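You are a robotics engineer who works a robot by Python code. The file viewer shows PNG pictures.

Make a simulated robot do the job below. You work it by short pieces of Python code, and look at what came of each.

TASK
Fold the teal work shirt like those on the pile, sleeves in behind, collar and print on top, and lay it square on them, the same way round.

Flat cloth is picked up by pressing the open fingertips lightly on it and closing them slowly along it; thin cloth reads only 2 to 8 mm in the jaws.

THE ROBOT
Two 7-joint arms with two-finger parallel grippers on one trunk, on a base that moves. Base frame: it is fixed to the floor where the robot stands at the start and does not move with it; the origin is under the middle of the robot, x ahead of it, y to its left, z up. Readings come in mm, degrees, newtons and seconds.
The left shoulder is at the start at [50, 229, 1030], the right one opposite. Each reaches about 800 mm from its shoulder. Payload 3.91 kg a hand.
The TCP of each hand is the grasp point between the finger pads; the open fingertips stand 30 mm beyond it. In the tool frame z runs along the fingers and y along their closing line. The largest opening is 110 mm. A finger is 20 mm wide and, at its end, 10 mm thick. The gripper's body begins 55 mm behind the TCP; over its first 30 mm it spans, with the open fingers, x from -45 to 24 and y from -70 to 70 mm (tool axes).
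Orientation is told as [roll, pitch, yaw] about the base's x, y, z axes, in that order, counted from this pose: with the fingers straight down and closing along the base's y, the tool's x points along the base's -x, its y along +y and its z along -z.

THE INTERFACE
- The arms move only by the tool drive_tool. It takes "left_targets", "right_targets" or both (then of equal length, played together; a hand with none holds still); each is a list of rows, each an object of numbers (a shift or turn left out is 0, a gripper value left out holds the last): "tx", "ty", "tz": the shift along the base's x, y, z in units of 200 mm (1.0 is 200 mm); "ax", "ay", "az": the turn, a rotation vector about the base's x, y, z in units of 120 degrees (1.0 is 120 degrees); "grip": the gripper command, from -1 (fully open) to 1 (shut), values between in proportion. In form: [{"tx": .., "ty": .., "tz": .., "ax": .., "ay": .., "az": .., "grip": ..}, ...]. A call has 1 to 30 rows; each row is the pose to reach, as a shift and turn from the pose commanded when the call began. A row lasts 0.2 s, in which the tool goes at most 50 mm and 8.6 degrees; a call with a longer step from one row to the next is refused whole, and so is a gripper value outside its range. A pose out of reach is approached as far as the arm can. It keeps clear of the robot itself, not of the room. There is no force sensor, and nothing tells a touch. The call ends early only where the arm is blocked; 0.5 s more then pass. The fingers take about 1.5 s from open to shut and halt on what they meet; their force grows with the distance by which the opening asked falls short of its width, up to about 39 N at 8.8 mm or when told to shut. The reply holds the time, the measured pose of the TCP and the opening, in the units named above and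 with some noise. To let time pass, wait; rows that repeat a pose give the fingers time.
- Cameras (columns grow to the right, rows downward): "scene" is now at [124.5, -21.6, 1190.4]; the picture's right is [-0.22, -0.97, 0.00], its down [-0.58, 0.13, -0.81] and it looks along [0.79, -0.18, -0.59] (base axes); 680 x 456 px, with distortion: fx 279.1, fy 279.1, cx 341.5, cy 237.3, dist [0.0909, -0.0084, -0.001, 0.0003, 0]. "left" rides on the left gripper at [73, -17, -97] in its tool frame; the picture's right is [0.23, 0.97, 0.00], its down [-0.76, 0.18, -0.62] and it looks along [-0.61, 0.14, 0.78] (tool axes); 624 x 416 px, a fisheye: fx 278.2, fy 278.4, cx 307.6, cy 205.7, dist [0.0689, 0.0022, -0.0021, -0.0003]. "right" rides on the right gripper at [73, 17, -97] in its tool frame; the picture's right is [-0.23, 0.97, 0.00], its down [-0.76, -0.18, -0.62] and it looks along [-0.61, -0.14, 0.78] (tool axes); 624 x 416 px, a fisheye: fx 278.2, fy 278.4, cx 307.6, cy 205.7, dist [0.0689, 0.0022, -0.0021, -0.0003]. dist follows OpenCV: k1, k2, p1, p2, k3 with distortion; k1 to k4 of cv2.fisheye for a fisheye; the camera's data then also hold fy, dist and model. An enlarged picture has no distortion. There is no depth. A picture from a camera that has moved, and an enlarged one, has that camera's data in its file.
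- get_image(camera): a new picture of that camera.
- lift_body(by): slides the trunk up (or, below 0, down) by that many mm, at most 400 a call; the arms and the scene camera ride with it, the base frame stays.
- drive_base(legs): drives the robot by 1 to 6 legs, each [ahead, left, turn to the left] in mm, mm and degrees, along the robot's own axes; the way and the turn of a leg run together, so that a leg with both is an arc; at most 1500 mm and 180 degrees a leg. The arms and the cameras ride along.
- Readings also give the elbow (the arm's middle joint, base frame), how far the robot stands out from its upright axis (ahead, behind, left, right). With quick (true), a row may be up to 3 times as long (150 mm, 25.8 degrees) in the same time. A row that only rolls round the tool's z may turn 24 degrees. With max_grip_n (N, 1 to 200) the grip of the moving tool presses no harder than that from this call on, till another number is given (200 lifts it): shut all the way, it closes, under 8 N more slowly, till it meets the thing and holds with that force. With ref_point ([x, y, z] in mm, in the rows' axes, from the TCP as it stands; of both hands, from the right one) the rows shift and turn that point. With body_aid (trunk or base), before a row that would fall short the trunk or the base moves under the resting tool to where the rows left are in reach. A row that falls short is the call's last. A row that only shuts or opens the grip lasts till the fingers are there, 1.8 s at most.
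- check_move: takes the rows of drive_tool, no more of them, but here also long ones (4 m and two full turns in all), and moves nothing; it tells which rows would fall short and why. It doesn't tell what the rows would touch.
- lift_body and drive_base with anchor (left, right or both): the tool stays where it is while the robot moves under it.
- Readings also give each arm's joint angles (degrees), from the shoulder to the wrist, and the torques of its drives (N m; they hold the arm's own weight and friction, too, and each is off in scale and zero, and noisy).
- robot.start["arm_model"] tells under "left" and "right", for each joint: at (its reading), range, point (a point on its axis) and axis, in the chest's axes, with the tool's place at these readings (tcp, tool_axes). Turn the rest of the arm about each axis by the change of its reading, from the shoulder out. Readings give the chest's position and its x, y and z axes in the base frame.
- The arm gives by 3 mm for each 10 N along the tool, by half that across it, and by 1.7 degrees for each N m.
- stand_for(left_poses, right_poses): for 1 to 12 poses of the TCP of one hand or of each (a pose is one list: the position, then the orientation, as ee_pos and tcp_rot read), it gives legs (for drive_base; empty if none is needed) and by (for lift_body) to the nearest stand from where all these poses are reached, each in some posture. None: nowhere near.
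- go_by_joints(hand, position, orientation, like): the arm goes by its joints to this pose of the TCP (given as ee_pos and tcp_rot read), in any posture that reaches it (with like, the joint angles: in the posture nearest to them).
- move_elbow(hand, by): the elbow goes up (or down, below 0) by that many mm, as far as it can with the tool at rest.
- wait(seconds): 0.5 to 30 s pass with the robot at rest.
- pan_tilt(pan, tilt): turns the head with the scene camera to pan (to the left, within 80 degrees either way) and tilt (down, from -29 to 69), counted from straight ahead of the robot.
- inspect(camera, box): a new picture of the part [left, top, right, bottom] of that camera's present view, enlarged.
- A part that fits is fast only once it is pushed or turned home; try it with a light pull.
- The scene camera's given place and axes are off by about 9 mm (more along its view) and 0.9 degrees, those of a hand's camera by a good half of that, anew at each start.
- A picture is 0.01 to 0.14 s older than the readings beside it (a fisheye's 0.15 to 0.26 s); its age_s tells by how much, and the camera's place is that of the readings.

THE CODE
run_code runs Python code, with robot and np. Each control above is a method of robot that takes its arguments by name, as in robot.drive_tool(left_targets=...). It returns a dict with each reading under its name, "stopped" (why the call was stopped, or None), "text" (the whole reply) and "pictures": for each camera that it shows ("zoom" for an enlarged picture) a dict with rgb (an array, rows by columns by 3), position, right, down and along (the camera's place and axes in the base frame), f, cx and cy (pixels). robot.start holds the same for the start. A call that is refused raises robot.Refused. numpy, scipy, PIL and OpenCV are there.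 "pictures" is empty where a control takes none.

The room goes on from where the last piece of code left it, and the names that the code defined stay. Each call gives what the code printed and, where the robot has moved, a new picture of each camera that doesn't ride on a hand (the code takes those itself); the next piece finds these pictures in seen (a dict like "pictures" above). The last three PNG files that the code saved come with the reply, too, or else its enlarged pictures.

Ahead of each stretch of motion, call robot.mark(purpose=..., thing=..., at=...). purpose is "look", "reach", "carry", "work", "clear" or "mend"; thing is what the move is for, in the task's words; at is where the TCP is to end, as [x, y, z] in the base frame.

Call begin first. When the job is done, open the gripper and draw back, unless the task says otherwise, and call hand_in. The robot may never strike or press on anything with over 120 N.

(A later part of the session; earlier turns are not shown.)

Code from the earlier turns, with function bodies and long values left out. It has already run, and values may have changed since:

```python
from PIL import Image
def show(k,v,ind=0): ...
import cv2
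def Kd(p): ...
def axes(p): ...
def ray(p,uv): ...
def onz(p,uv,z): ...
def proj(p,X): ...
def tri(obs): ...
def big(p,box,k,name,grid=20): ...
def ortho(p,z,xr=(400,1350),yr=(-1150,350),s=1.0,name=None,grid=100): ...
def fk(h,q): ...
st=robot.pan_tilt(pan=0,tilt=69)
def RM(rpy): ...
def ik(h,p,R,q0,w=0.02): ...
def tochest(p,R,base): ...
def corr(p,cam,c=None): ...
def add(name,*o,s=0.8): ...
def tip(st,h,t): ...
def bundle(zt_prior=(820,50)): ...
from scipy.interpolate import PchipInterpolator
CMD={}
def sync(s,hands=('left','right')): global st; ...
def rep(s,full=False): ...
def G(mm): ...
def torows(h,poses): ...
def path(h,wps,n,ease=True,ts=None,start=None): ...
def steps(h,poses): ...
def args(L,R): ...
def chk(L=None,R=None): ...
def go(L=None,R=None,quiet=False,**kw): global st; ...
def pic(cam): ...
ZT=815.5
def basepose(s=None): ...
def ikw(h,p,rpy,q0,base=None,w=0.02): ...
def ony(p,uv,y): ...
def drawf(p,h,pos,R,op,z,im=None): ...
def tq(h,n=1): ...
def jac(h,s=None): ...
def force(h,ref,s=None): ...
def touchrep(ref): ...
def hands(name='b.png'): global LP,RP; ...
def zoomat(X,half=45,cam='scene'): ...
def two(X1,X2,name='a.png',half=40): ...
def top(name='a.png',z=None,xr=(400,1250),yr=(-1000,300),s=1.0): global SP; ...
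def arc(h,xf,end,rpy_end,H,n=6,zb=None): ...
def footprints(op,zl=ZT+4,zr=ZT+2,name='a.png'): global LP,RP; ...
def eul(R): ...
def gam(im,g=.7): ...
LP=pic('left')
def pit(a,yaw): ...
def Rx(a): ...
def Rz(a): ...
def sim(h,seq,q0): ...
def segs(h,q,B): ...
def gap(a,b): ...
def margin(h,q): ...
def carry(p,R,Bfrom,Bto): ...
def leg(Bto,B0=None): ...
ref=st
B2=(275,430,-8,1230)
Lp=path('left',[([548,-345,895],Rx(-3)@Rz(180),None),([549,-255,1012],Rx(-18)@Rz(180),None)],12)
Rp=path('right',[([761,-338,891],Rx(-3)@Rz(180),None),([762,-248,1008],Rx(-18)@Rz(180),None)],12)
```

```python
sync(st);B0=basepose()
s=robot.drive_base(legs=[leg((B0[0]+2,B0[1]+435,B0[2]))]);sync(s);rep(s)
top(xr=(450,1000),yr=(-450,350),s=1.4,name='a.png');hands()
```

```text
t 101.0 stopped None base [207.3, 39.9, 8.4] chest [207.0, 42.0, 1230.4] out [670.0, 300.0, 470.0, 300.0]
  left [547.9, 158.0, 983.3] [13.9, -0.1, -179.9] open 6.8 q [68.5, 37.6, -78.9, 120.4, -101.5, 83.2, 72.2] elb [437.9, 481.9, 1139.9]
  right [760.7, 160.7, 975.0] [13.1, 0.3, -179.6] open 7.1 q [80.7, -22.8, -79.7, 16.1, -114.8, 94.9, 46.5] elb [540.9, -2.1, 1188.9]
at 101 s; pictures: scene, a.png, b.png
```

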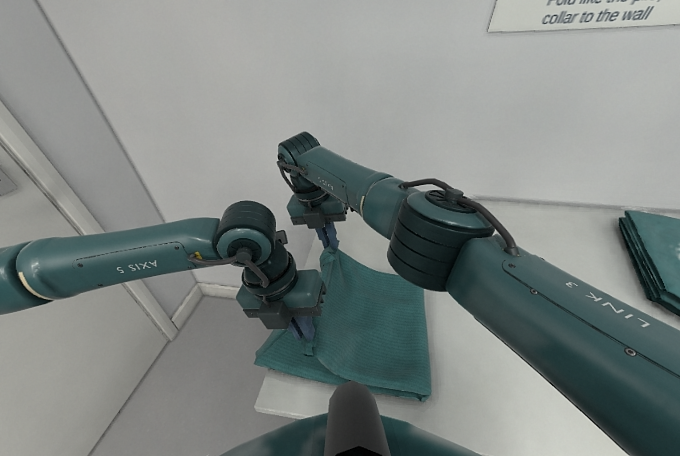

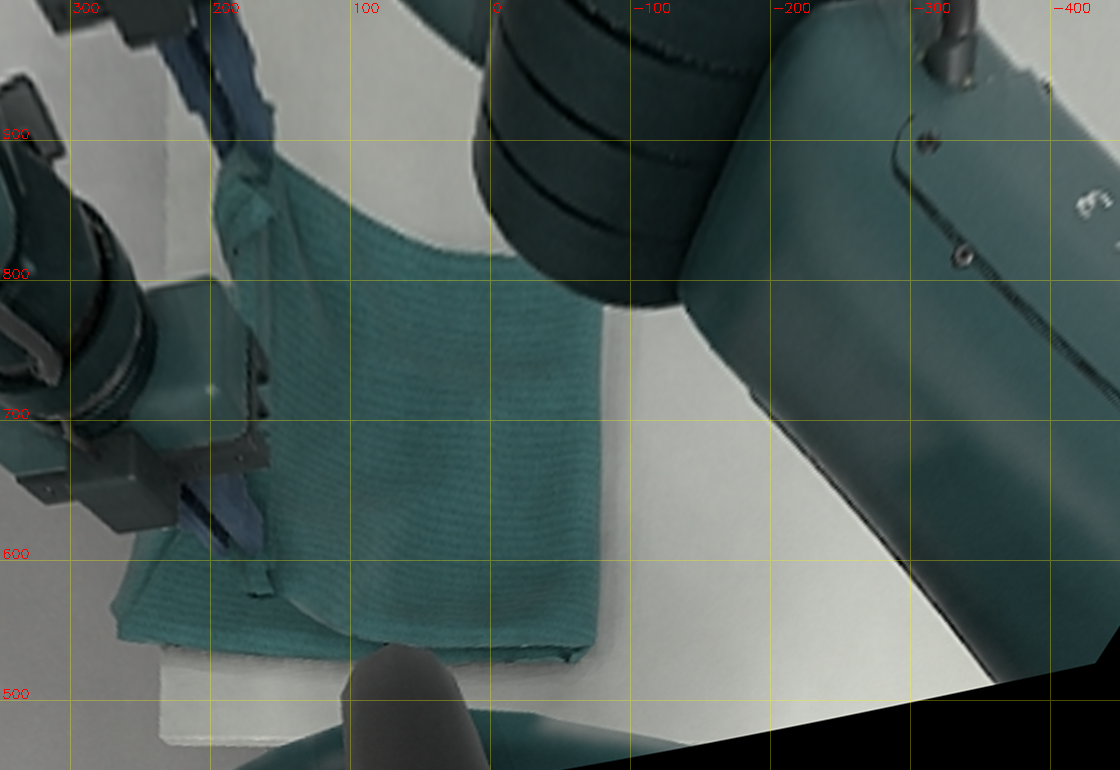

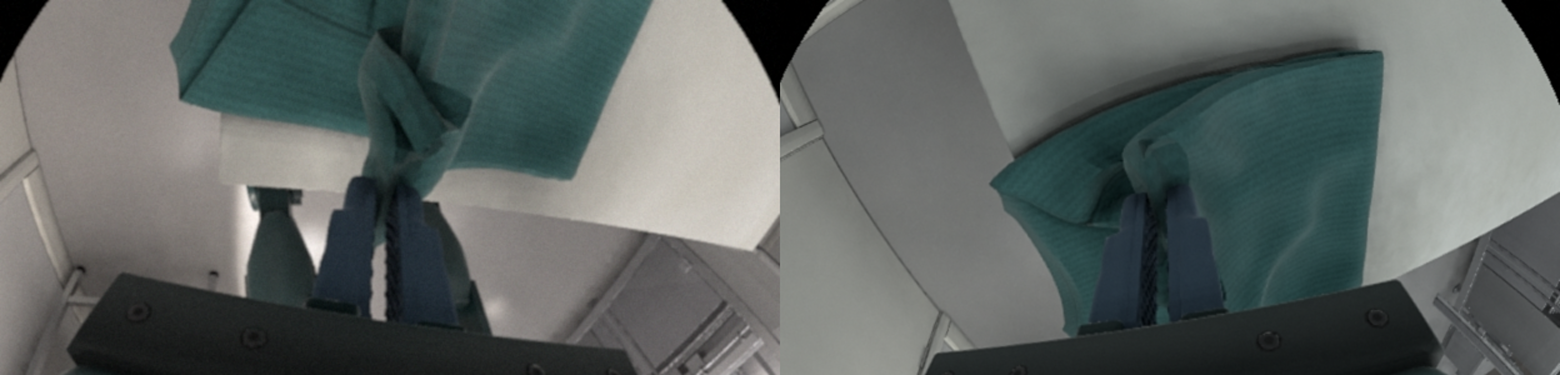

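```python
B2=(280,415,-8,1230)
B0=basepose()
for h,x in (('left',550),('right',762)):
    seq=[('u%.2f'%u,CMD[h][0],CMD[h][1],tuple(np.array(B0)+(np.array(B2)-B0)*u)) for u in (.33,.66,1)]
    sim(h,seq+[('lay',[x,262,865],Rx(-45)@Rz(180),B2),('back',[x,300,880],Rx(-45)@Rz(180),B2),('grasp',[x,255,835],Rx(-48)@Rz(180),B2)],st[h+'_joint angles'])
print(leg(B2))
```

```text
left u0.33 [  68.   21.  -82.  119. -108.   86.   92.] err 0.0 elbow [ 542.  501. 1122.]
   left u0.66 [  68.    2.  -84.  107. -113.   88.  104.] err 0.0 elbow [ 604.  495. 1117.]
   left u1.00 [  69.  -16.  -85.   86. -115.   86.  107.] err 0.0 elbow [ 618.  493. 1127.]
   left lay [  44.   21.  -90.  110. -144.   45.  101.] err 0.0 elbow [ 577.  695. 1015.]
   left back [  44.   28.  -90.  118. -143.   46.  101.] err 0.0 elbow [ 576.  734. 1028.]
   left grasp [  40.   20.  -91.  104. -146.   38.   98.] err 0.0 elbow [ 564.  694. 1002.]
   right u0.33 [  76.    4.  -80.   63. -114.  103.   59.] err 0.0 elbow [ 594.  -47. 1158.]
   right u0.66 [  74.   19.  -80.   80. -113.  103.   56.] err 0.0 elbow [ 581.  -38. 1153.]
   right u1.00 [  74.   32.  -80.   88. -113.  100.   45.] err 0.0 elbow [ 539.   -1. 1158.]
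   right lay [  67.   -3. -100.   54. -131.  108.   55.] err 0.0 elbow [ 582.  180. 1105.]
   right back [  67.  -10.  -99.   49. -130.  110.   54.] err 0.0 elbow [ 583.  213. 1111.]
   right grasp [  64.   -7. -103.   46. -133.  104.   53.] err 0.0 elbow [ 574.  199. 1090.]
[73.8, 374.1, -16.2]
at 101 s; pictures: none, as the robot has not moved
```

```python
s=robot.drive_base(legs=[leg(B2)],anchor='both');sync(s);rep(s)
top(xr=(450,1000),yr=(-250,450),s=1.4,name='a.png');hands()
A=ortho(corr(LP,'left'),ZT+7,xr=(450,850),yr=(-120,330),s=1.6,grid=50);B=ortho(corr(RP,'right'),ZT+5,xr=(450,850),yr=(-120,330),s=1.6,grid=50)
Image.fromarray(gam(np.hstack([A,B]))).save('c.png')
```

```text
t 109.2 stopped None base [279.6, 425.7, -7.6] chest [279.7, 424.2, 1230.5] out [610.0, 300.0, 300.0, 440.0]
  left [549.4, 169.0, 982.8] [13.8, -0.1, -179.5] open 6.7 q [69.0, -16.0, -84.8, 85.7, -115.1, 85.9, 107.1] elb [617.0, 504.0, 1126.9]
  right [762.0, 173.0, 974.6] [13.2, 0.4, -179.1] open 7.1 q [74.4, 31.9, -80.2, 87.9, -112.8, 100.1, 45.4] elb [541.1, 10.1, 1159.9]
at 110 s; pictures: scene, a.png, b.png, c.png
```

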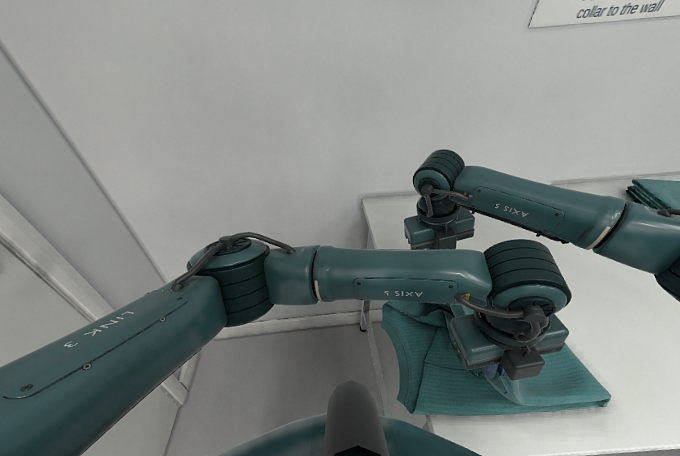

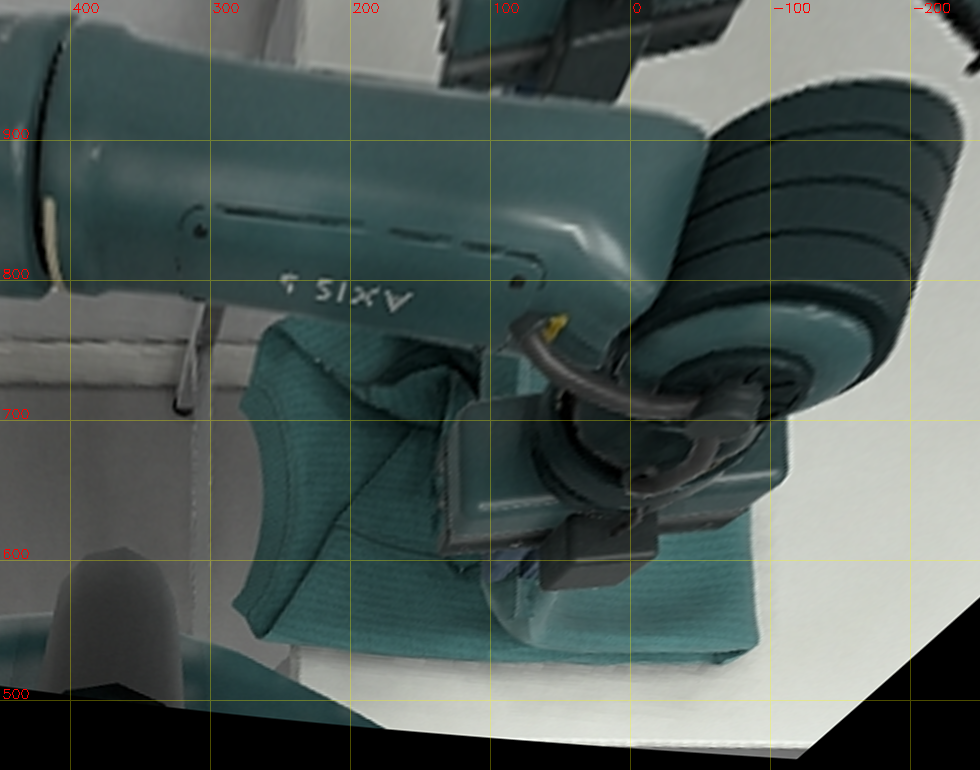

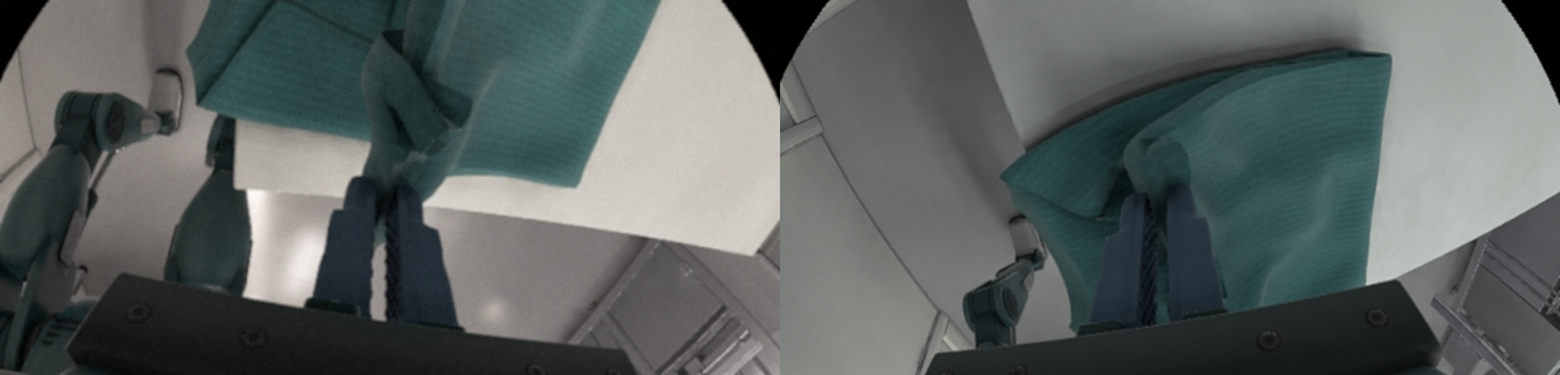

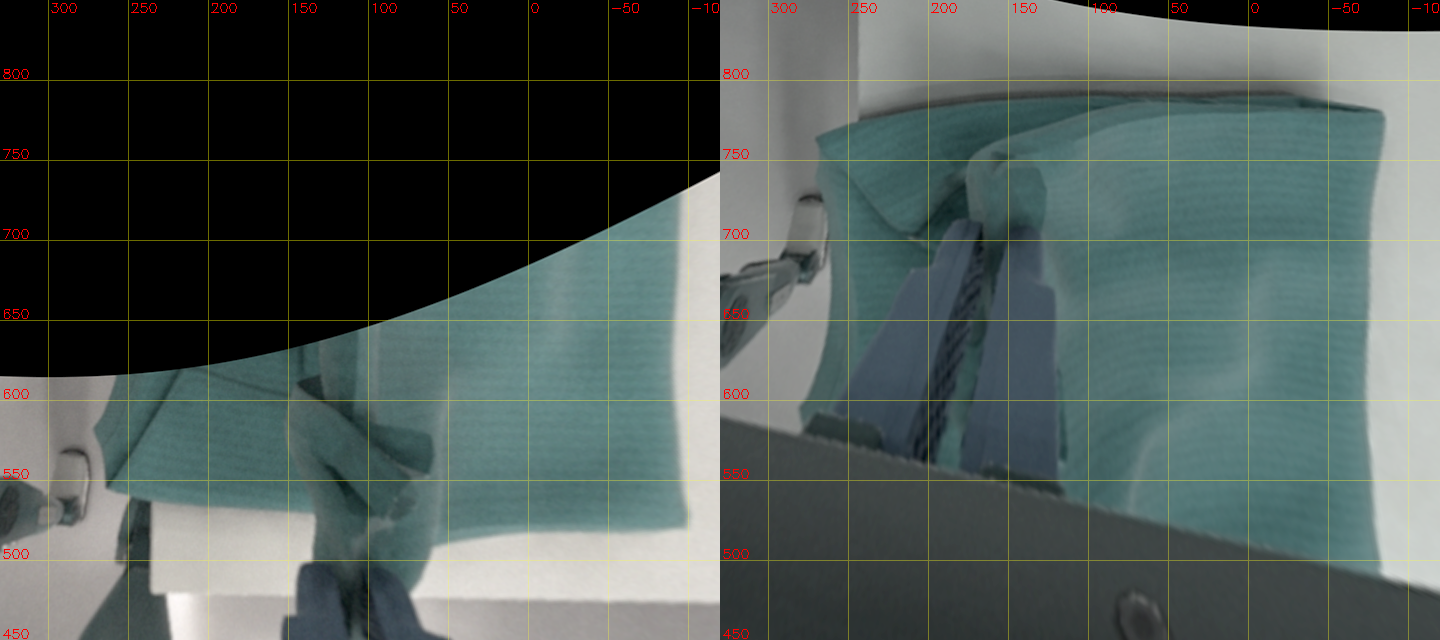

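```python
def ok(L=None,R=None):
    t=robot.check_move(**args(L,R))['text'];print([steps(h,p) for h,p in (('left',L),('right',R)) if p is not None],t);return t.startswith('every')
Lp=path('left',[([551,232,930],Rx(-30)@Rz(180),None),([552,266,868],Rx(-45)@Rz(180),None)],11)
Rp=path('right',[([763,238,925],Rx(-30)@Rz(180),None),([764,273,865],Rx(-45)@Rz(180),None)],11)
if ok(Lp,Rp): go(Lp,Rp)
top(xr=(450,900),yr=(-150,450),s=2,name='a.png');hands()
Image.fromarray(gam(zoomat([650,200,830],60)['rgb'])).save('c.png')
```

```text
[(np.float64(17.8), np.float64(3.4)), (np.float64(17.4), np.float64(3.5))] every row is in reach
t 112.3 stopped None base [279.6, 425.7, -7.6] chest [279.3, 423.8, 1230.7] out [600.0, 300.0, 370.0, 300.0]
  left [551.4, 266.0, 868.3] [45.0, -0.2, 179.9] open 6.4 q [46.7, 19.3, -92.4, 109.4, -143.2, 44.1, 103.2] elb [585.9, 698.8, 1024.9]
  right [764.1, 272.8, 865.3] [44.8, 0.2, 180.0] open 6.7 q [70.4, -4.3, -106.7, 53.7, -122.6, 104.2, 57.1] elb [589.0, 194.0, 1122.0]
at 112 s; pictures: scene, a.png, b.png, c.png
```

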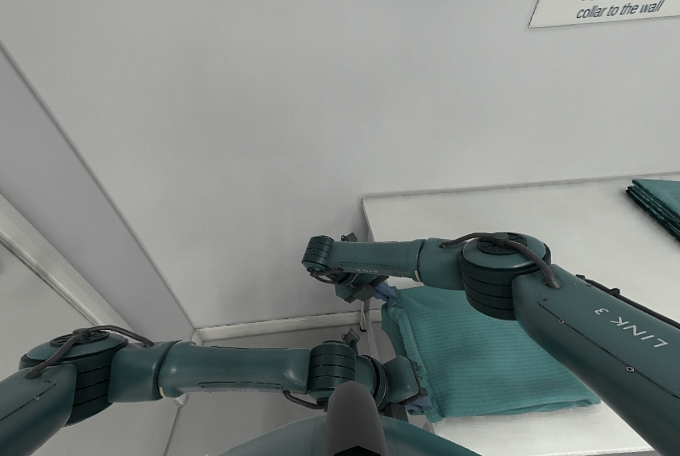

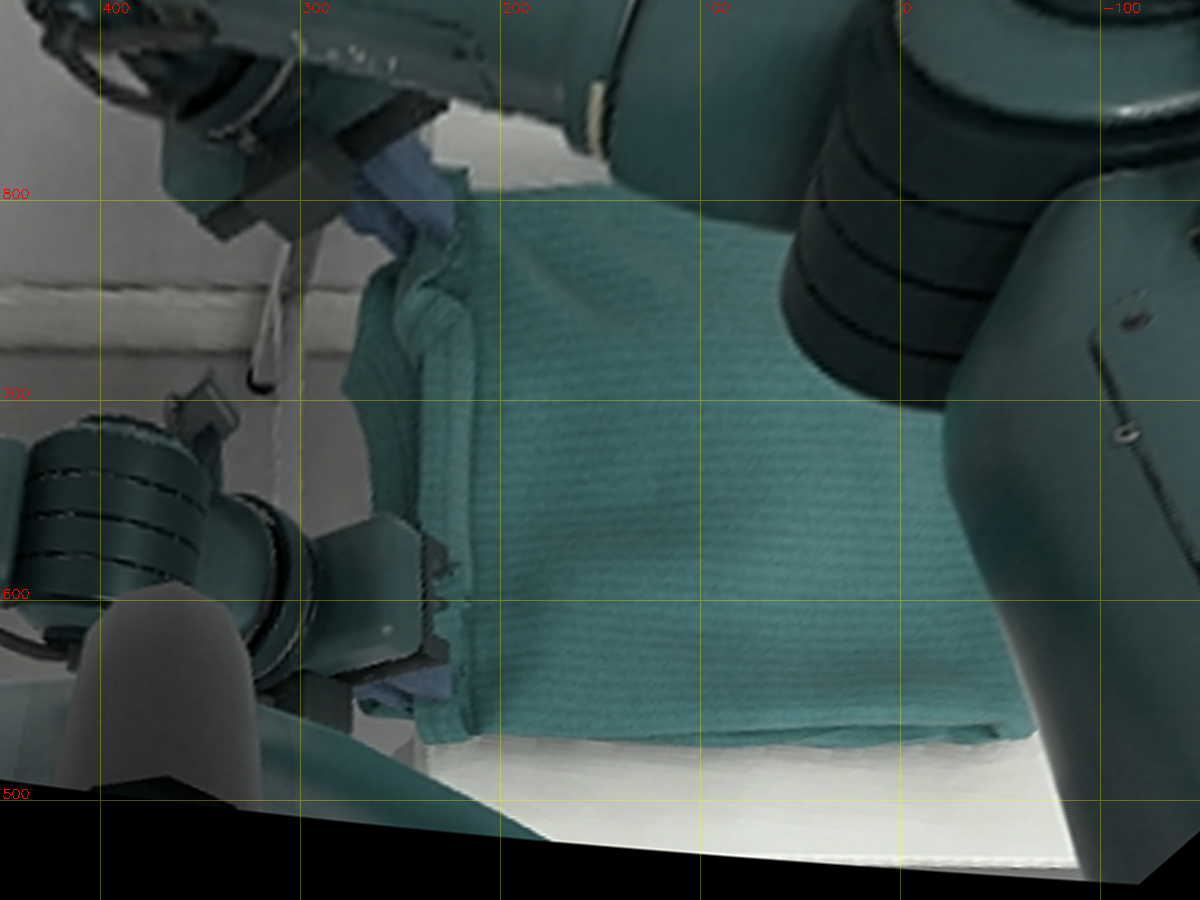

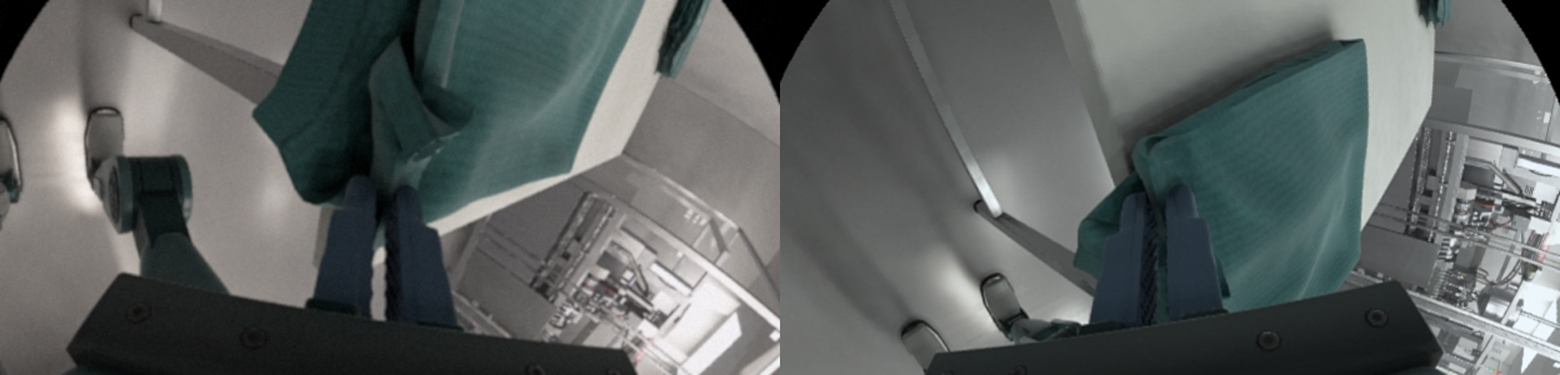

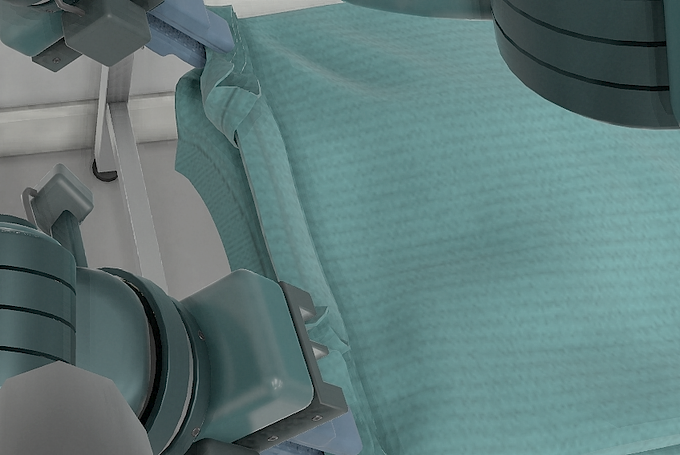

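```python
B=basepose()
for tilt in (55,62,70):
  for yw in (0,15,25):
    R=Rz(yw)@Rx(-tilt)@Rz(180); d=R@np.array([0,0,-1.])
    out=[]
    for tipc in ([757,246,826],[757,290,826]):
        q,e=ikw('right',np.array(tipc)-30*d,R,st['right_joint angles'],B);out.append((q.round(0),round(e)))
    qL,e=ikw('left',np.array([556,242,828])-30*(Rx(-tilt)@np.array([0,0,-1.])),Rx(-tilt)@Rz(180),st['left_joint angles'],B)
    print(tilt,yw,out,'L',qL.round(0),round(e),'gap',round(gap(segs('left',qL,B),segs('right',out[0][0],B))))
```

```text
55 0 [(array([  65.,  -12., -113.,   40., -126.,  106.,   55.]), 0), (array([  61.,  -23., -109.,   24., -133.,  105.,   49.]), 0)] L [  42.   22.  -93.  104. -147.   27.   99.] 0 gap 154
55 15 [(array([  69.,   -5., -117.,   60., -131.,  104.,   56.]), 0), (array([  67.,  -13., -117.,   51., -130.,  104.,   54.]), 0)] L [  42.   22.  -93.  104. -147.   27.   99.] 0 gap 142
55 25 [(array([  71.,   -2., -120.,   70., -135.,  101.,   55.]), 0), (array([  69.,   -9., -119.,   63., -133.,  102.,   54.]), 0)] L [  42.   22.  -93.  104. -147.   27.   99.] 0 gap 122
62 0 [(array([  61.,  -19., -117.,   26., -130.,  106.,   50.]), 0), (array([  54.,  -23.,  -90.,   23., -160.,  110.,   45.]), 13)] L [  39.   24.  -93.  102. -148.   17.   98.] 0 gap 146
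62 15 [(array([  66.,  -10., -121.,   53., -133.,  106.,   55.]), 0), (array([  63.,  -18., -121.,   42., -133.,  106.,   52.]), 0)] L [  39.   24.  -93.  102. -148.   17.   98.] 0 gap 131
62 25 [(array([  69.,   -6., -124.,   65., -137.,  104.,   56.]), 0), (array([  67.,  -13., -123.,   57., -136.,  105.,   54.]), 0)] L [  39.   24.  -93.  102. -148.   17.   98.] 0 gap 115
70 0 [(array([  53.,  -23.,  -94.,   16., -164.,  109.,   43.]), 10), (array([  52.,  -23.,  -93.,   24., -164.,  113.,   45.]), 29)] L [  37.   25.  -94.   98. -149.    4.   97.] 0 gap 137
70 15 [(array([  62.,  -15., -125.,   44., -136.,  108.,   53.]), 0), (array([  54.,  -23., -111.,   28., -154.,  109.,   45.]), 0)] L [  37.   25.  -94.   98. -149.    4.   97.] 0 gap 123
70 25 [(array([  66.,  -10., -128.,   58., -139.,  107.,   56.]), 0), (array([  63.,  -18., -128.,   48., -138.,  107.,   53.]), 0)] L [  37.   25.  -94.   98. -149.    4.   97.] 0 gap 111
at 112 s; pictures: none, as the robot has not moved
```

```python
def tcp(tipc,R): return np.array(tipc,float)-30*(R@np.array([0,0,-1.]))
RLg=Rx(-60)@Rz(180);RRg=Rz(12)@Rx(-60)@Rz(180)
robot.mark(purpose='reach',thing='teal work shirt, let go of the hem and line up on all layers of the shoulders',at=list(tcp([556,295,828],RLg)))
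Lp=path('left',[([552,272,864],None,G(30))],4,ease=False);Rp=path('right',[([764,279,861],None,G(30))],4,ease=False)
Lp+=path('left',[(tcp([553,292,838],Rx(-50)@Rz(180)),Rx(-50)@Rz(180),G(40)),(tcp([556,300,826],RLg),RLg,G(80))],11,ts=[0,.55,1],start=Lp[-1])
Rm=Rz(5)@Rx(-50)@Rz(180)
Rp+=path('right',[(tcp([762,296,835],Rm),Rm,G(40)),(tcp([755,300,823],RRg),RRg,G(80))],11,ts=[0,.55,1],start=Rp[-1])
if ok(Lp,Rp): go(Lp,Rp)
top(xr=(450,900),yr=(-150,450),s=2,name='a.png');hands()
Z5=zoomat([650,220,830],60);Image.fromarray(gam(Z5['rgb'])).save('c.png')
```

```text
[(np.float64(10.1), np.float64(2.4)), (np.float64(9.8), np.float64(2.9))] every row is in reach
t 115.8 stopped None base [279.6, 425.7, -7.6] chest [279.5, 424.2, 1229.8] out [550.0, 300.0, 450.0, 300.0]
  left [555.9, 326.1, 840.9] [60.1, 0.0, 179.8] open 79.8 q [39.0, 34.3, -93.2, 109.2, -142.3, 16.3, 90.8] elb [546.0, 778.9, 1021.1]
  right [749.2, 325.4, 838.3] [59.9, 0.2, -168.0] open 79.7 q [62.7, -20.4, -119.3, 37.8, -131.0, 105.4, 52.0] elb [560.9, 281.0, 1090.1]
at 116 s; pictures: scene, a.png, b.png, c.png
```

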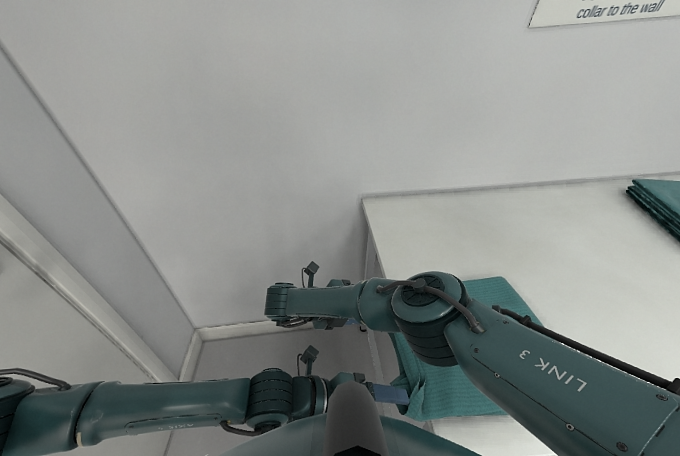

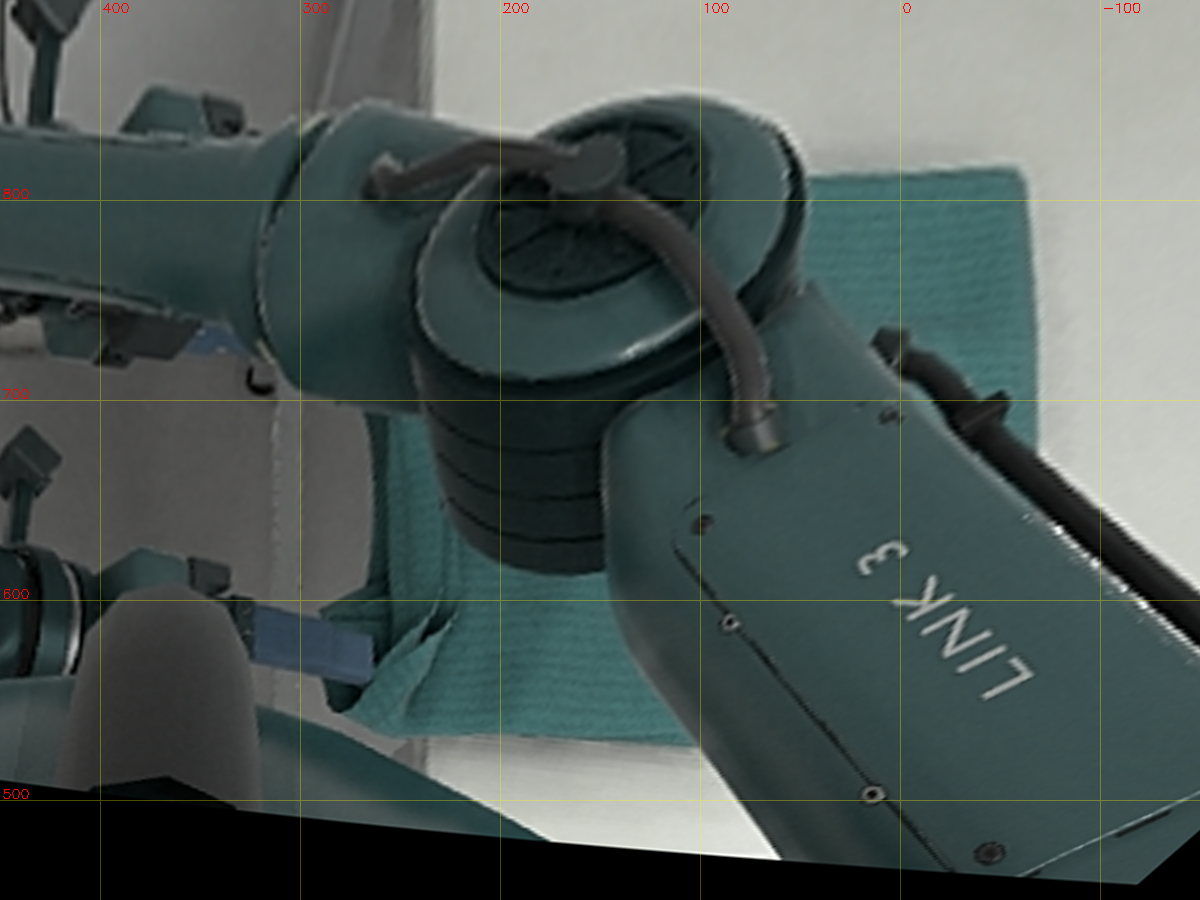

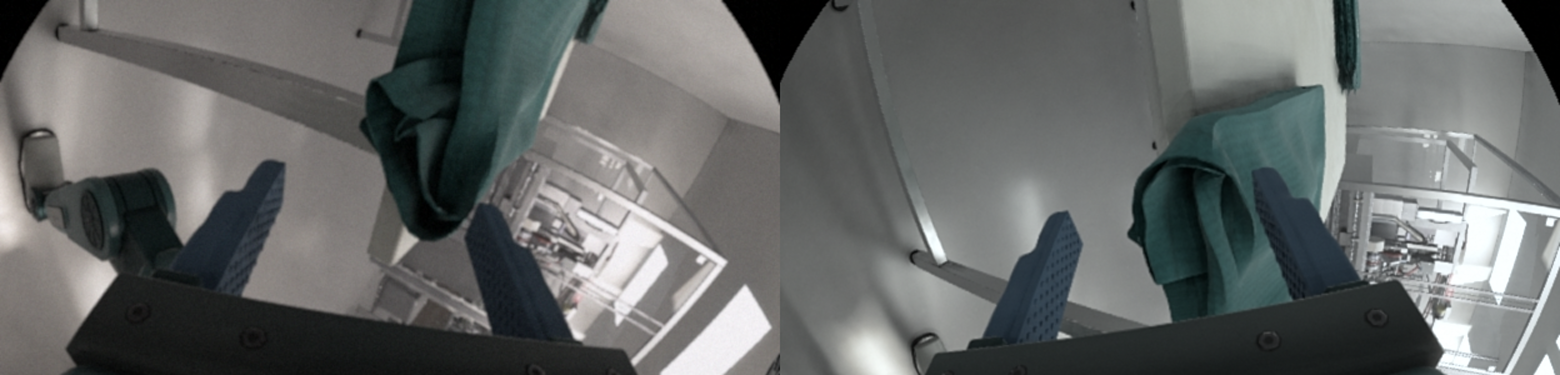

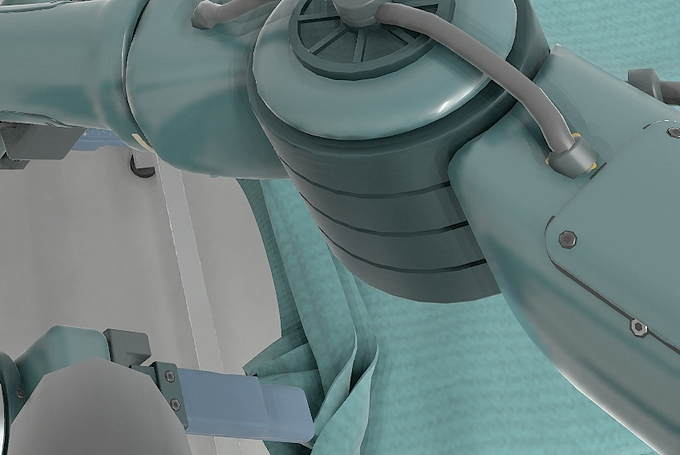

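```python
zl=robot.inspect(camera='left',box=[220,20,460,240])['pictures']['zoom'];zr=robot.inspect(camera='right',box=[210,60,450,280])['pictures']['zoom']
zlc=corr(zl,'left');zrc=corr(zr,'right')
def drawgrid(p,im,x,col):
    for y in (235,255,275,295):
        for z_ in (780,800,820,840,860):
            u,v=proj(p,[x,y,z_])[0]; cv2.circle(im,(int(u),int(v)),2,col,-1)
            if y==295 or z_==780: cv2.putText(im,'%d,%d'%(y,z_),(int(u)+3,int(v)-3),0,.35,col,1)
    return im
A=drawgrid(zlc,gam(zl['rgb'],.6),556,(255,255,0));B=drawgrid(zrc,gam(zr['rgb'],.6),755,(255,255,0))
Image.fromarray(cv2.resize(np.hstack([A,B]),None,fx=1.25,fy=1.25,interpolation=cv2.INTER_CUBIC)).save('a.png')
Z6=robot.inspect(camera='scene',box=[360,355,470,435])['pictures']['zoom'];Image.fromarray(cv2.resize(gam(Z6['rgb']),None,fx=1.4,fy=1.4)).save('b.png')
```

```text
at 116 s; pictures: a.png, b.png
```

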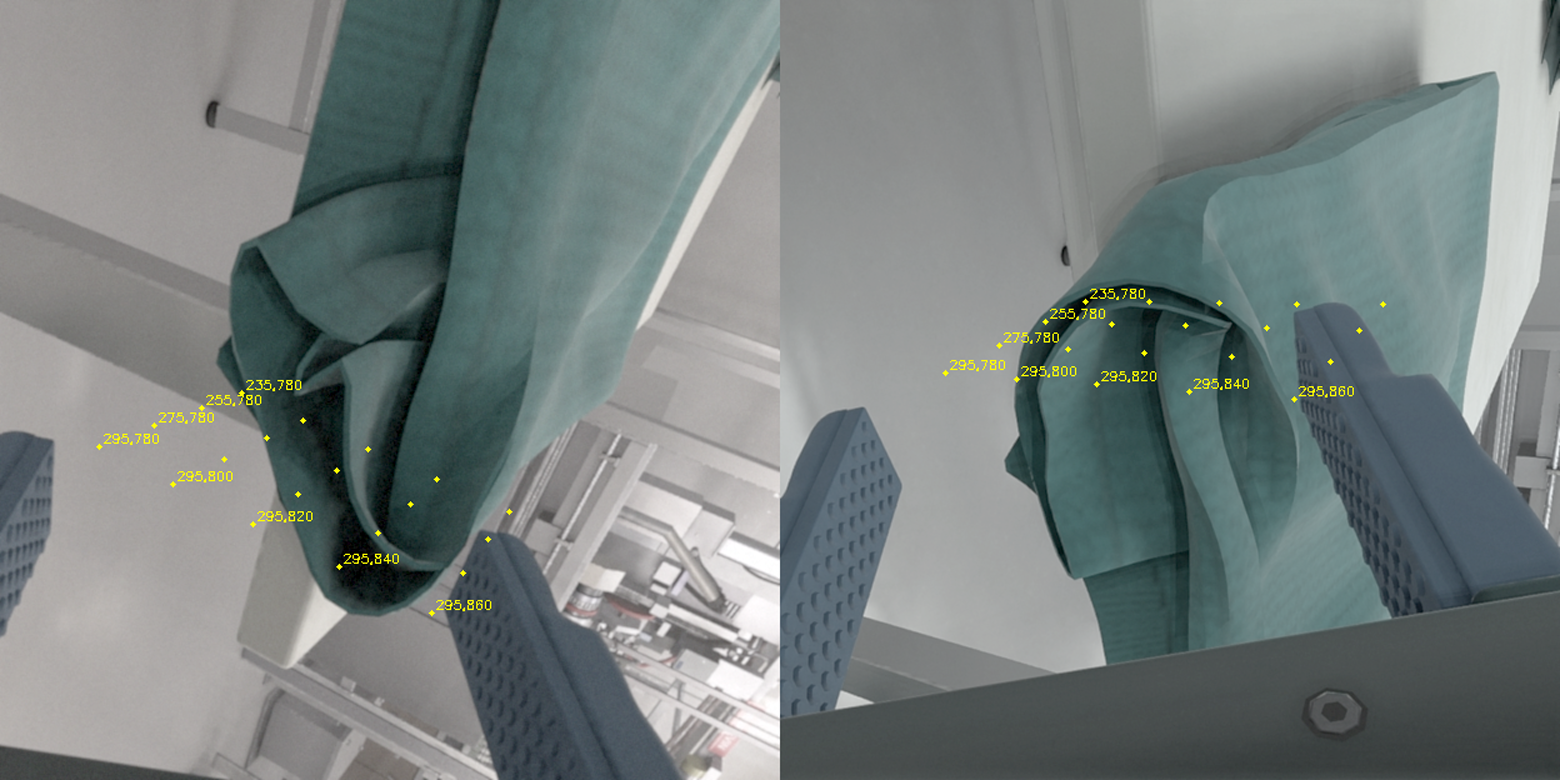

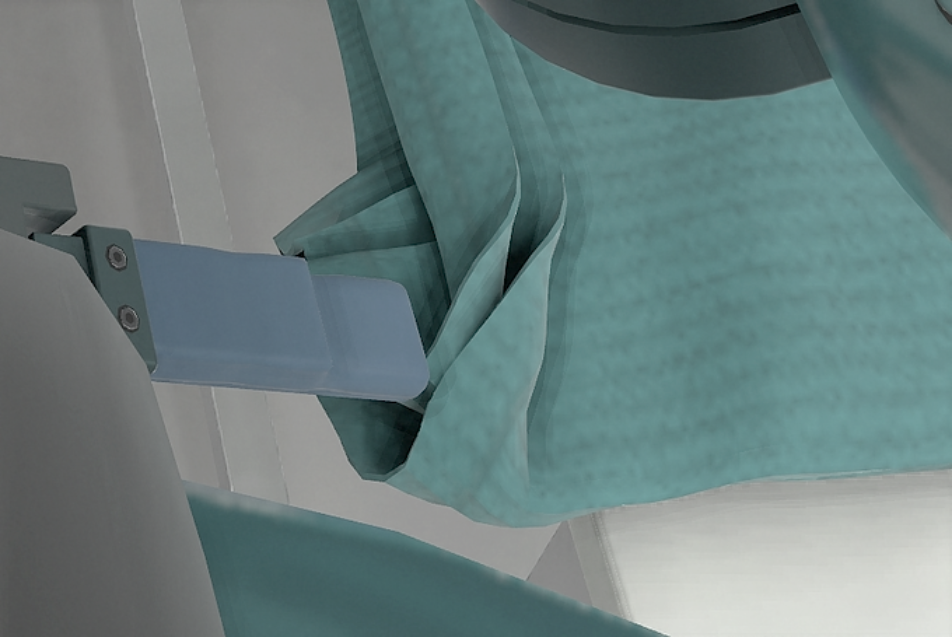

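```python
Z6c=corr(Z6,'scene')
for n,a_,b_ in (('flap corner',(245,247),(274,237)),('loop',(372,613),(375,478)),('flap root',(460,175),(412,186)),('flap/collar cross',(293,215),(357,172)),('inner',(443,255),(436,243)),('tblcorner',(287,668),(575,520))):
    X,e=tri([(zlc,np.array(a_)/1.25),(Z6c,np.array(b_)/1.4)]);print(n,X,e)
def onx(p,uv,x):
    v=ray(p,uv); o=np.array(p['position'],float); return o+v*((x-o[0])/v[:,0])[:,None]
print('collar pt near',onx(zlc,np.array([(218,355)])/1.25,578), 'far',onx(zrc,np.array([(1005-780,465)])/1.25,731))
print('table edge L',onz(zlc,np.array([(287,668),(345,615)])/1.25,819),'R',onz(zrc,np.array([(1150-780,10),(1160-780,170)])/1.25,816))
print(zlc['position'],zrc['position'])
print('right loop',onx(zrc,np.array([(1130-780,283),(1230-780,325),(1075-780,577),(1017-780,380)])/1.25,775),onx(zrc,np.array([(1075-780,577)])/1.25,705))
```

```text
flap corner [601.34 286.08 801.24] [0.3, 0.3]
loop [539.51 284.83 845.67] [3.5, 3.5]
flap root [610.94 253.18 821.6 ] [9.7, 9.7]
flap/collar cross [609.31 264.12 800.81] [4.0, 4.0]
inner [597.2  251.2  822.82] [9.6, 9.6]
tblcorner [515.26 257.7  833.33] [16.0, 16.0]
collar pt near [[578.   276.05 794.12]] far [[731.   290.14 787.51]]
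table edge L [[482.42 241.66 819.  ]
 [478.52 194.27 819.  ]] R [[818.78 251.87 816.  ]
 [789.   253.33 816.  ]]
[628.83 416.59 874.99] [805.67 419.75 903.13]
right loop [[775.   295.39 830.12]
 [775.   318.95 859.19]
 [775.   381.19 873.25]
 [775.   344.64 840.99]] [[705.   293.18 805.07]]
at 116 s; pictures: none, as the robot has not moved
```

```python
def nup(R):
    n=R@np.array([0,1.,0]); return n if n[2]>0 else -n
def low(p,R,w): return (tcp(np.array(p,float)+nup(R)*max(w,8)/2,R),R,G(w))
robot.mark(purpose='reach',thing='teal work shirt, all layers at both shoulder corners',at=list(low([555,244,820],RLg,8)[0]))
Lp=path('left',[low([555,305,778],RLg,104),low([555,246,777],RLg,104)],10,ts=[0,.35,1])
Rp=path('right',[low([750,308,775],RRg,104),low([754,252,774],RRg,104)],10,ts=[0,.35,1])
if ok(Lp,Rp): go(Lp,Rp)
ref=st
def sidezoom(name='a.png'):
    global zlc,zrc
    zl=robot.inspect(camera='left',box=[170,10,450,270])['pictures']['zoom'];zr=robot.inspect(camera='right',box=[170,10,450,270])['pictures']['zoom']
    zlc=corr(zl,'left');zrc=corr(zr,'right')
    Image.fromarray(cv2.resize(np.hstack([gam(zl['rgb'],.6),gam(zr['rgb'],.6)]),None,fx=1.25,fy=1.25,interpolation=cv2.INTER_CUBIC)).save(name)
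sidezoom()
```

```text
[(np.float64(12.0), np.float64(0.0)), (np.float64(11.7), np.float64(0.0))] every row is in reach
t 118.3 stopped None base [279.6, 425.7, -7.6] chest [279.3, 424.2, 1230.7] out [560.0, 300.0, 370.0, 300.0]
  left [555.1, 245.7, 837.2] [60.1, -0.1, 179.9] open 103.4 q [37.2, 19.6, -90.1, 98.9, -144.8, 21.3, 92.8] elb [549.9, 705.1, 993.0]
  right [753.8, 251.4, 834.8] [59.9, 0.3, -167.9] open 103.4 q [66.8, -6.8, -119.7, 53.7, -131.3, 104.4, 55.9] elb [580.0, 207.1, 1100.9]
at 118 s; pictures: scene, a.png
```

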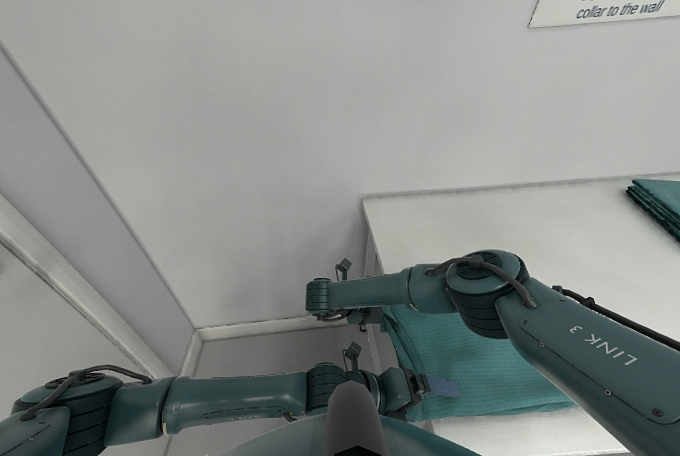

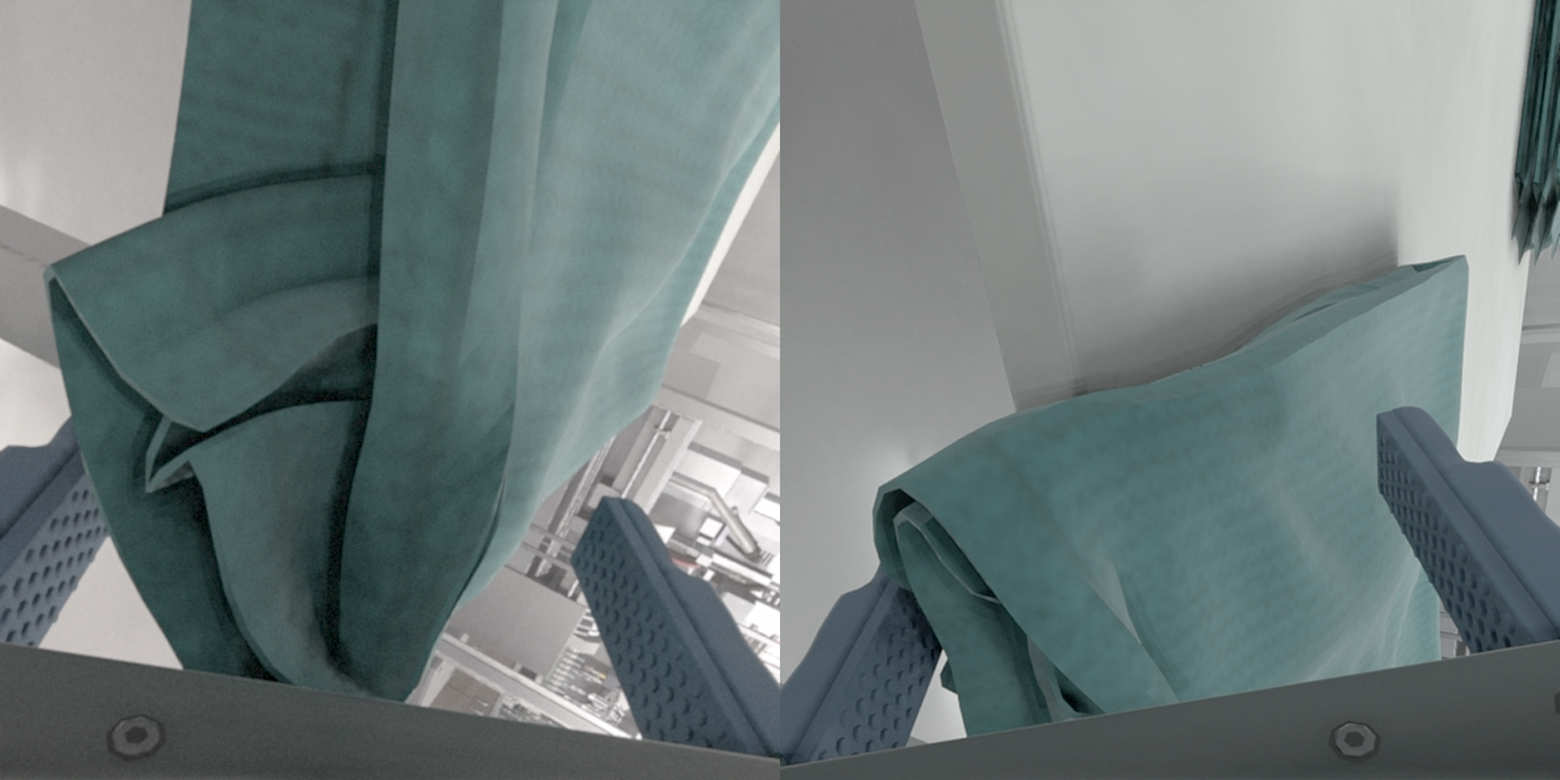

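```python
Lp=path('left',[low([555,245,812],RLg,55),low([555,244,823],RLg,0)],12,ease=False,ts=[0,.47,1])
Rp=path('right',[low([754,251,809],RRg,55),low([754,250,820],RRg,0)],12,ease=False,ts=[0,.47,1])
if ok(Lp,Rp): go(Lp,Rp,quiet=True)
touchrep(ref);sidezoom()
```

```text
[(np.float64(4.6), np.float64(0.0)), (np.float64(4.6), np.float64(0.0))] every row is in reach
left cmd [555.   267.98 841.46] meas [554.4, 267.0, 844.8] [60.8, 0.3, 179.7] open 7.0 F (array([ 0.7, -6.8,  2.7]), np.float64(6.5)) [5.42, 1.02, 4.58, 2.88, 0.07, 0.21, -0.38]
right cmd [749.01 273.46 838.46] meas [748.9, 273.0, 840.3] [60.8, 0.3, -168.1] open 7.0 F (array([-0.4, -2.3,  5.4]), np.float64(6.1)) [15.03, -4.03, 2.43, 0.72, 0.11, -0.36, 0.05]
at 122 s; pictures: scene, a.png
```

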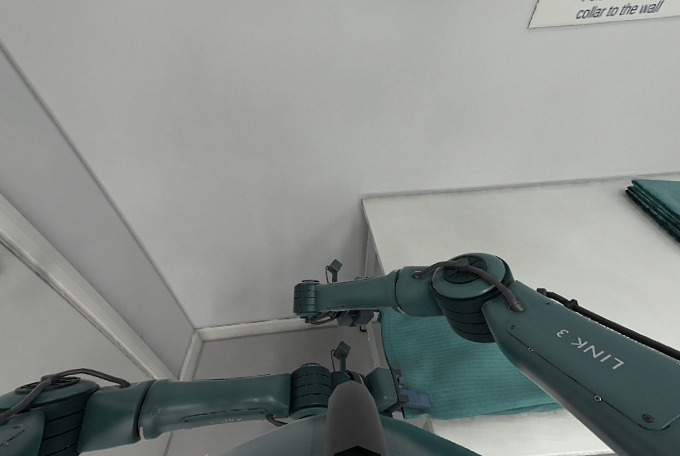

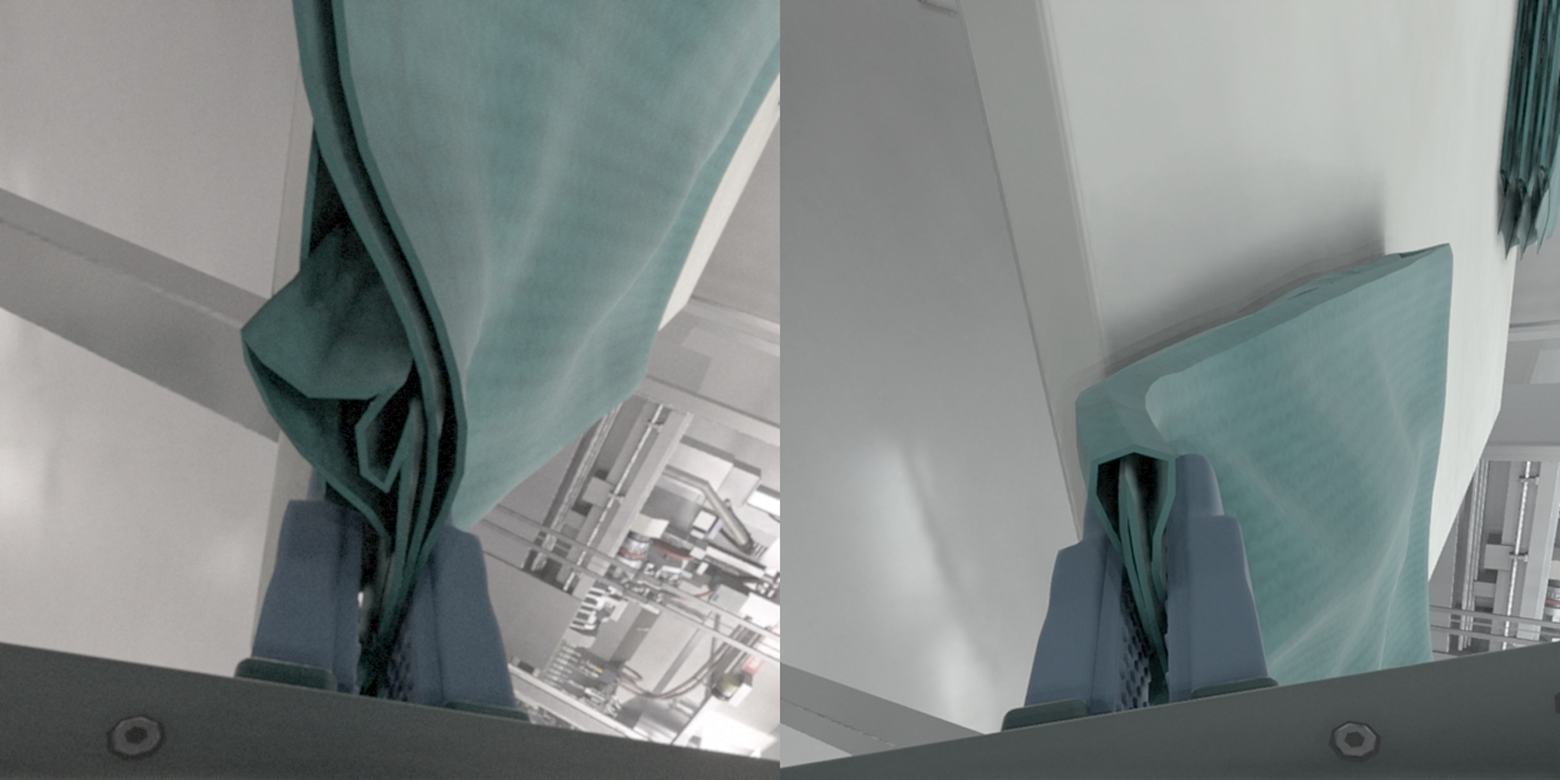

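```python
TIP={h:CMD[h][0]+30*(CMD[h][1]@np.array([0,0,-1.])) for h in ('left','right')}
M0=(TIP['left']+TIP['right'])/2; print(TIP,M0)
REL={h:(CMD[h][0]-M0,CMD[h][1].copy()) for h in TIP}
# arm-frame offsets (right reads about 4 mm lower, 6 mm further left) are kept out of the rigid motion
OFF={'left':np.array([0,-3,1.5]),'right':np.array([0,3,-1.5])}
REL={h:(REL[h][0]-OFF[h],REL[h][1]) for h in REL}
def pair(M,yaw,tilt,g=1.0):
    """tilt: -60 as grasped, 0 fingers down, + fingers toward the print side"""
    Q=Rz(yaw)@Rx(tilt+60)
    return {h:(np.array(M,float)+Q@REL[h][0]+OFF[h],Q@REL[h][1],g) for h in REL}
def pairpath(keys,n,ts=None):
    K=np.array([list(k[0])+[k[1],k[2]] for k in keys],float)
    if ts is None:
        d=np.maximum(np.linalg.norm(np.diff(K[:,:3],axis=0),axis=1)/45,np.hypot(np.diff(K[:,3]),np.diff(K[:,4]))/8)+1e-3; ts=np.r_[0,np.cumsum(d)]/d.sum()
    uu=np.linspace(0,1,401);e=min(.3,3.5/n);v=np.minimum(1,np.minimum(uu,1-uu)/e+.12);s=np.r_[0,np.cumsum((v[1:]+v[:-1])/2)];u=np.interp(np.arange(1,n+1)/n,uu,s/s[-1])
    V=PchipInterpolator(ts,K)(np.clip(u,0,ts[-1])); PP=[pair(v[:3],v[3],v[4]) for v in V]
    return [p['left'] for p in PP],[p['right'] for p in PP]
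k0=(M0,0,-60);k1=(M0+[0,2,25],0,-59);k2=([655,225,1000],0,-40);k3=([660,195,1175],0,-12)
k4=([690,260,1210],-45,15);k5=([725,362,1215],-97.6,45)
B=basepose();qs={h:np.array(st[h+'_joint angles']) for h in REL}
Lp,Rp=pairpath([k0,k1,k2,k3,k4,k5],14)
for a_,b_ in zip(Lp,Rp):
    qs['left'],e1=ikw('left',a_[0],a_[1],qs['left'],B);qs['right'],e2=ikw('right',b_[0],b_[1],qs['right'],B)
    print(a_[0].round(0),qs['left'].round(0),round(e1),qs['right'].round(0),round(e2),round(gap(segs('left',qs['left'],B),segs('right',qs['right'],B))))
Lp,Rp=pairpath([k0,k1,k2,k3,k4,k5],30);ok(Lp,Rp)
```

```text
{'left': array([555.  , 242.  , 826.46]), 'right': array([754.42, 248.04, 823.46])} [654.71 245.02 824.96]
[555. 270. 865.] [  38.   25.  -88.  107. -144.   26.   94.] 0 [  69.   -8. -117.   57. -129.  108.   56.] 0 140
[555. 265. 914.] [  43.   23.  -85.  115. -143.   39.   99.] 0 [  76.   -2. -112.   70. -126.  112.   58.] 0 143
[555. 249. 991.] [  55.   15.  -81.  119. -133.   62.  107.] 0 [  84.   10. -103.   86. -121.  113.   58.] 0 142
[ 556.  227. 1091.] [  73.    1.  -73.  112. -113.   83.  112.] 0 [  93.   21.  -90.   95. -111.  113.   53.] 0 135
[ 559.  203. 1188.] [ 89. -14. -64.  91. -97. 101. 110.] 0 [ 99.  29. -78.  94. -99. 113.  45.] 0 122
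[ 564.  203. 1217.] [ 97. -20. -62.  78. -91. 110. 104.] 0 [ 99.  32. -72.  90. -94. 111.  45.] 0 121
[ 576.  239. 1231.] [102. -16. -65.  77. -83. 115.  90.] 0 [ 99.  33. -69.  88. -92. 109.  56.] 0 138
[ 596.  289. 1238.] [109.  -8. -72.  83. -76. 115.  71.] 0 [ 98.  36. -67.  91. -91. 107.  75.] 0 154
[ 619.  331. 1241.] [113.  -1. -77.  91. -76. 115.  54.] 0 [ 97.  40. -65.  99. -93. 103.  94.] 0 155
[ 643.  368. 1241.] [114.   6. -78. 100. -83. 115.  39.] 0 [ 96.  42. -64. 108. -98. 101. 113.] 0 155
[ 669.  404. 1241.] [114.  15. -80. 111. -92. 112.  24.] 0 [  97.   40.  -65.  116. -106.  103.  135.] 0 154
[ 693.  434. 1240.] [ 113.   24.  -81.  119. -100.  106.   11.] 0 [  98.   35.  -67.  121. -112.  109.  154.] 0 154
[ 709.  452. 1238.] [ 112.   32.  -81.  124. -106.  100.    2.] 0 [  99.   29.  -70.  123. -116.  115.  166.] 0 154
[ 717.  461. 1238.] [ 111.   35.  -81.  126. -109.   97.   -2.] 0 [ 103.   27.  -74.  123. -115.  115.  172.] 0 154
[(np.float64(47.1), np.float64(7.9)), (np.float64(47.1), np.float64(7.9))] every row is in reach
at 122 s; pictures: scene
```

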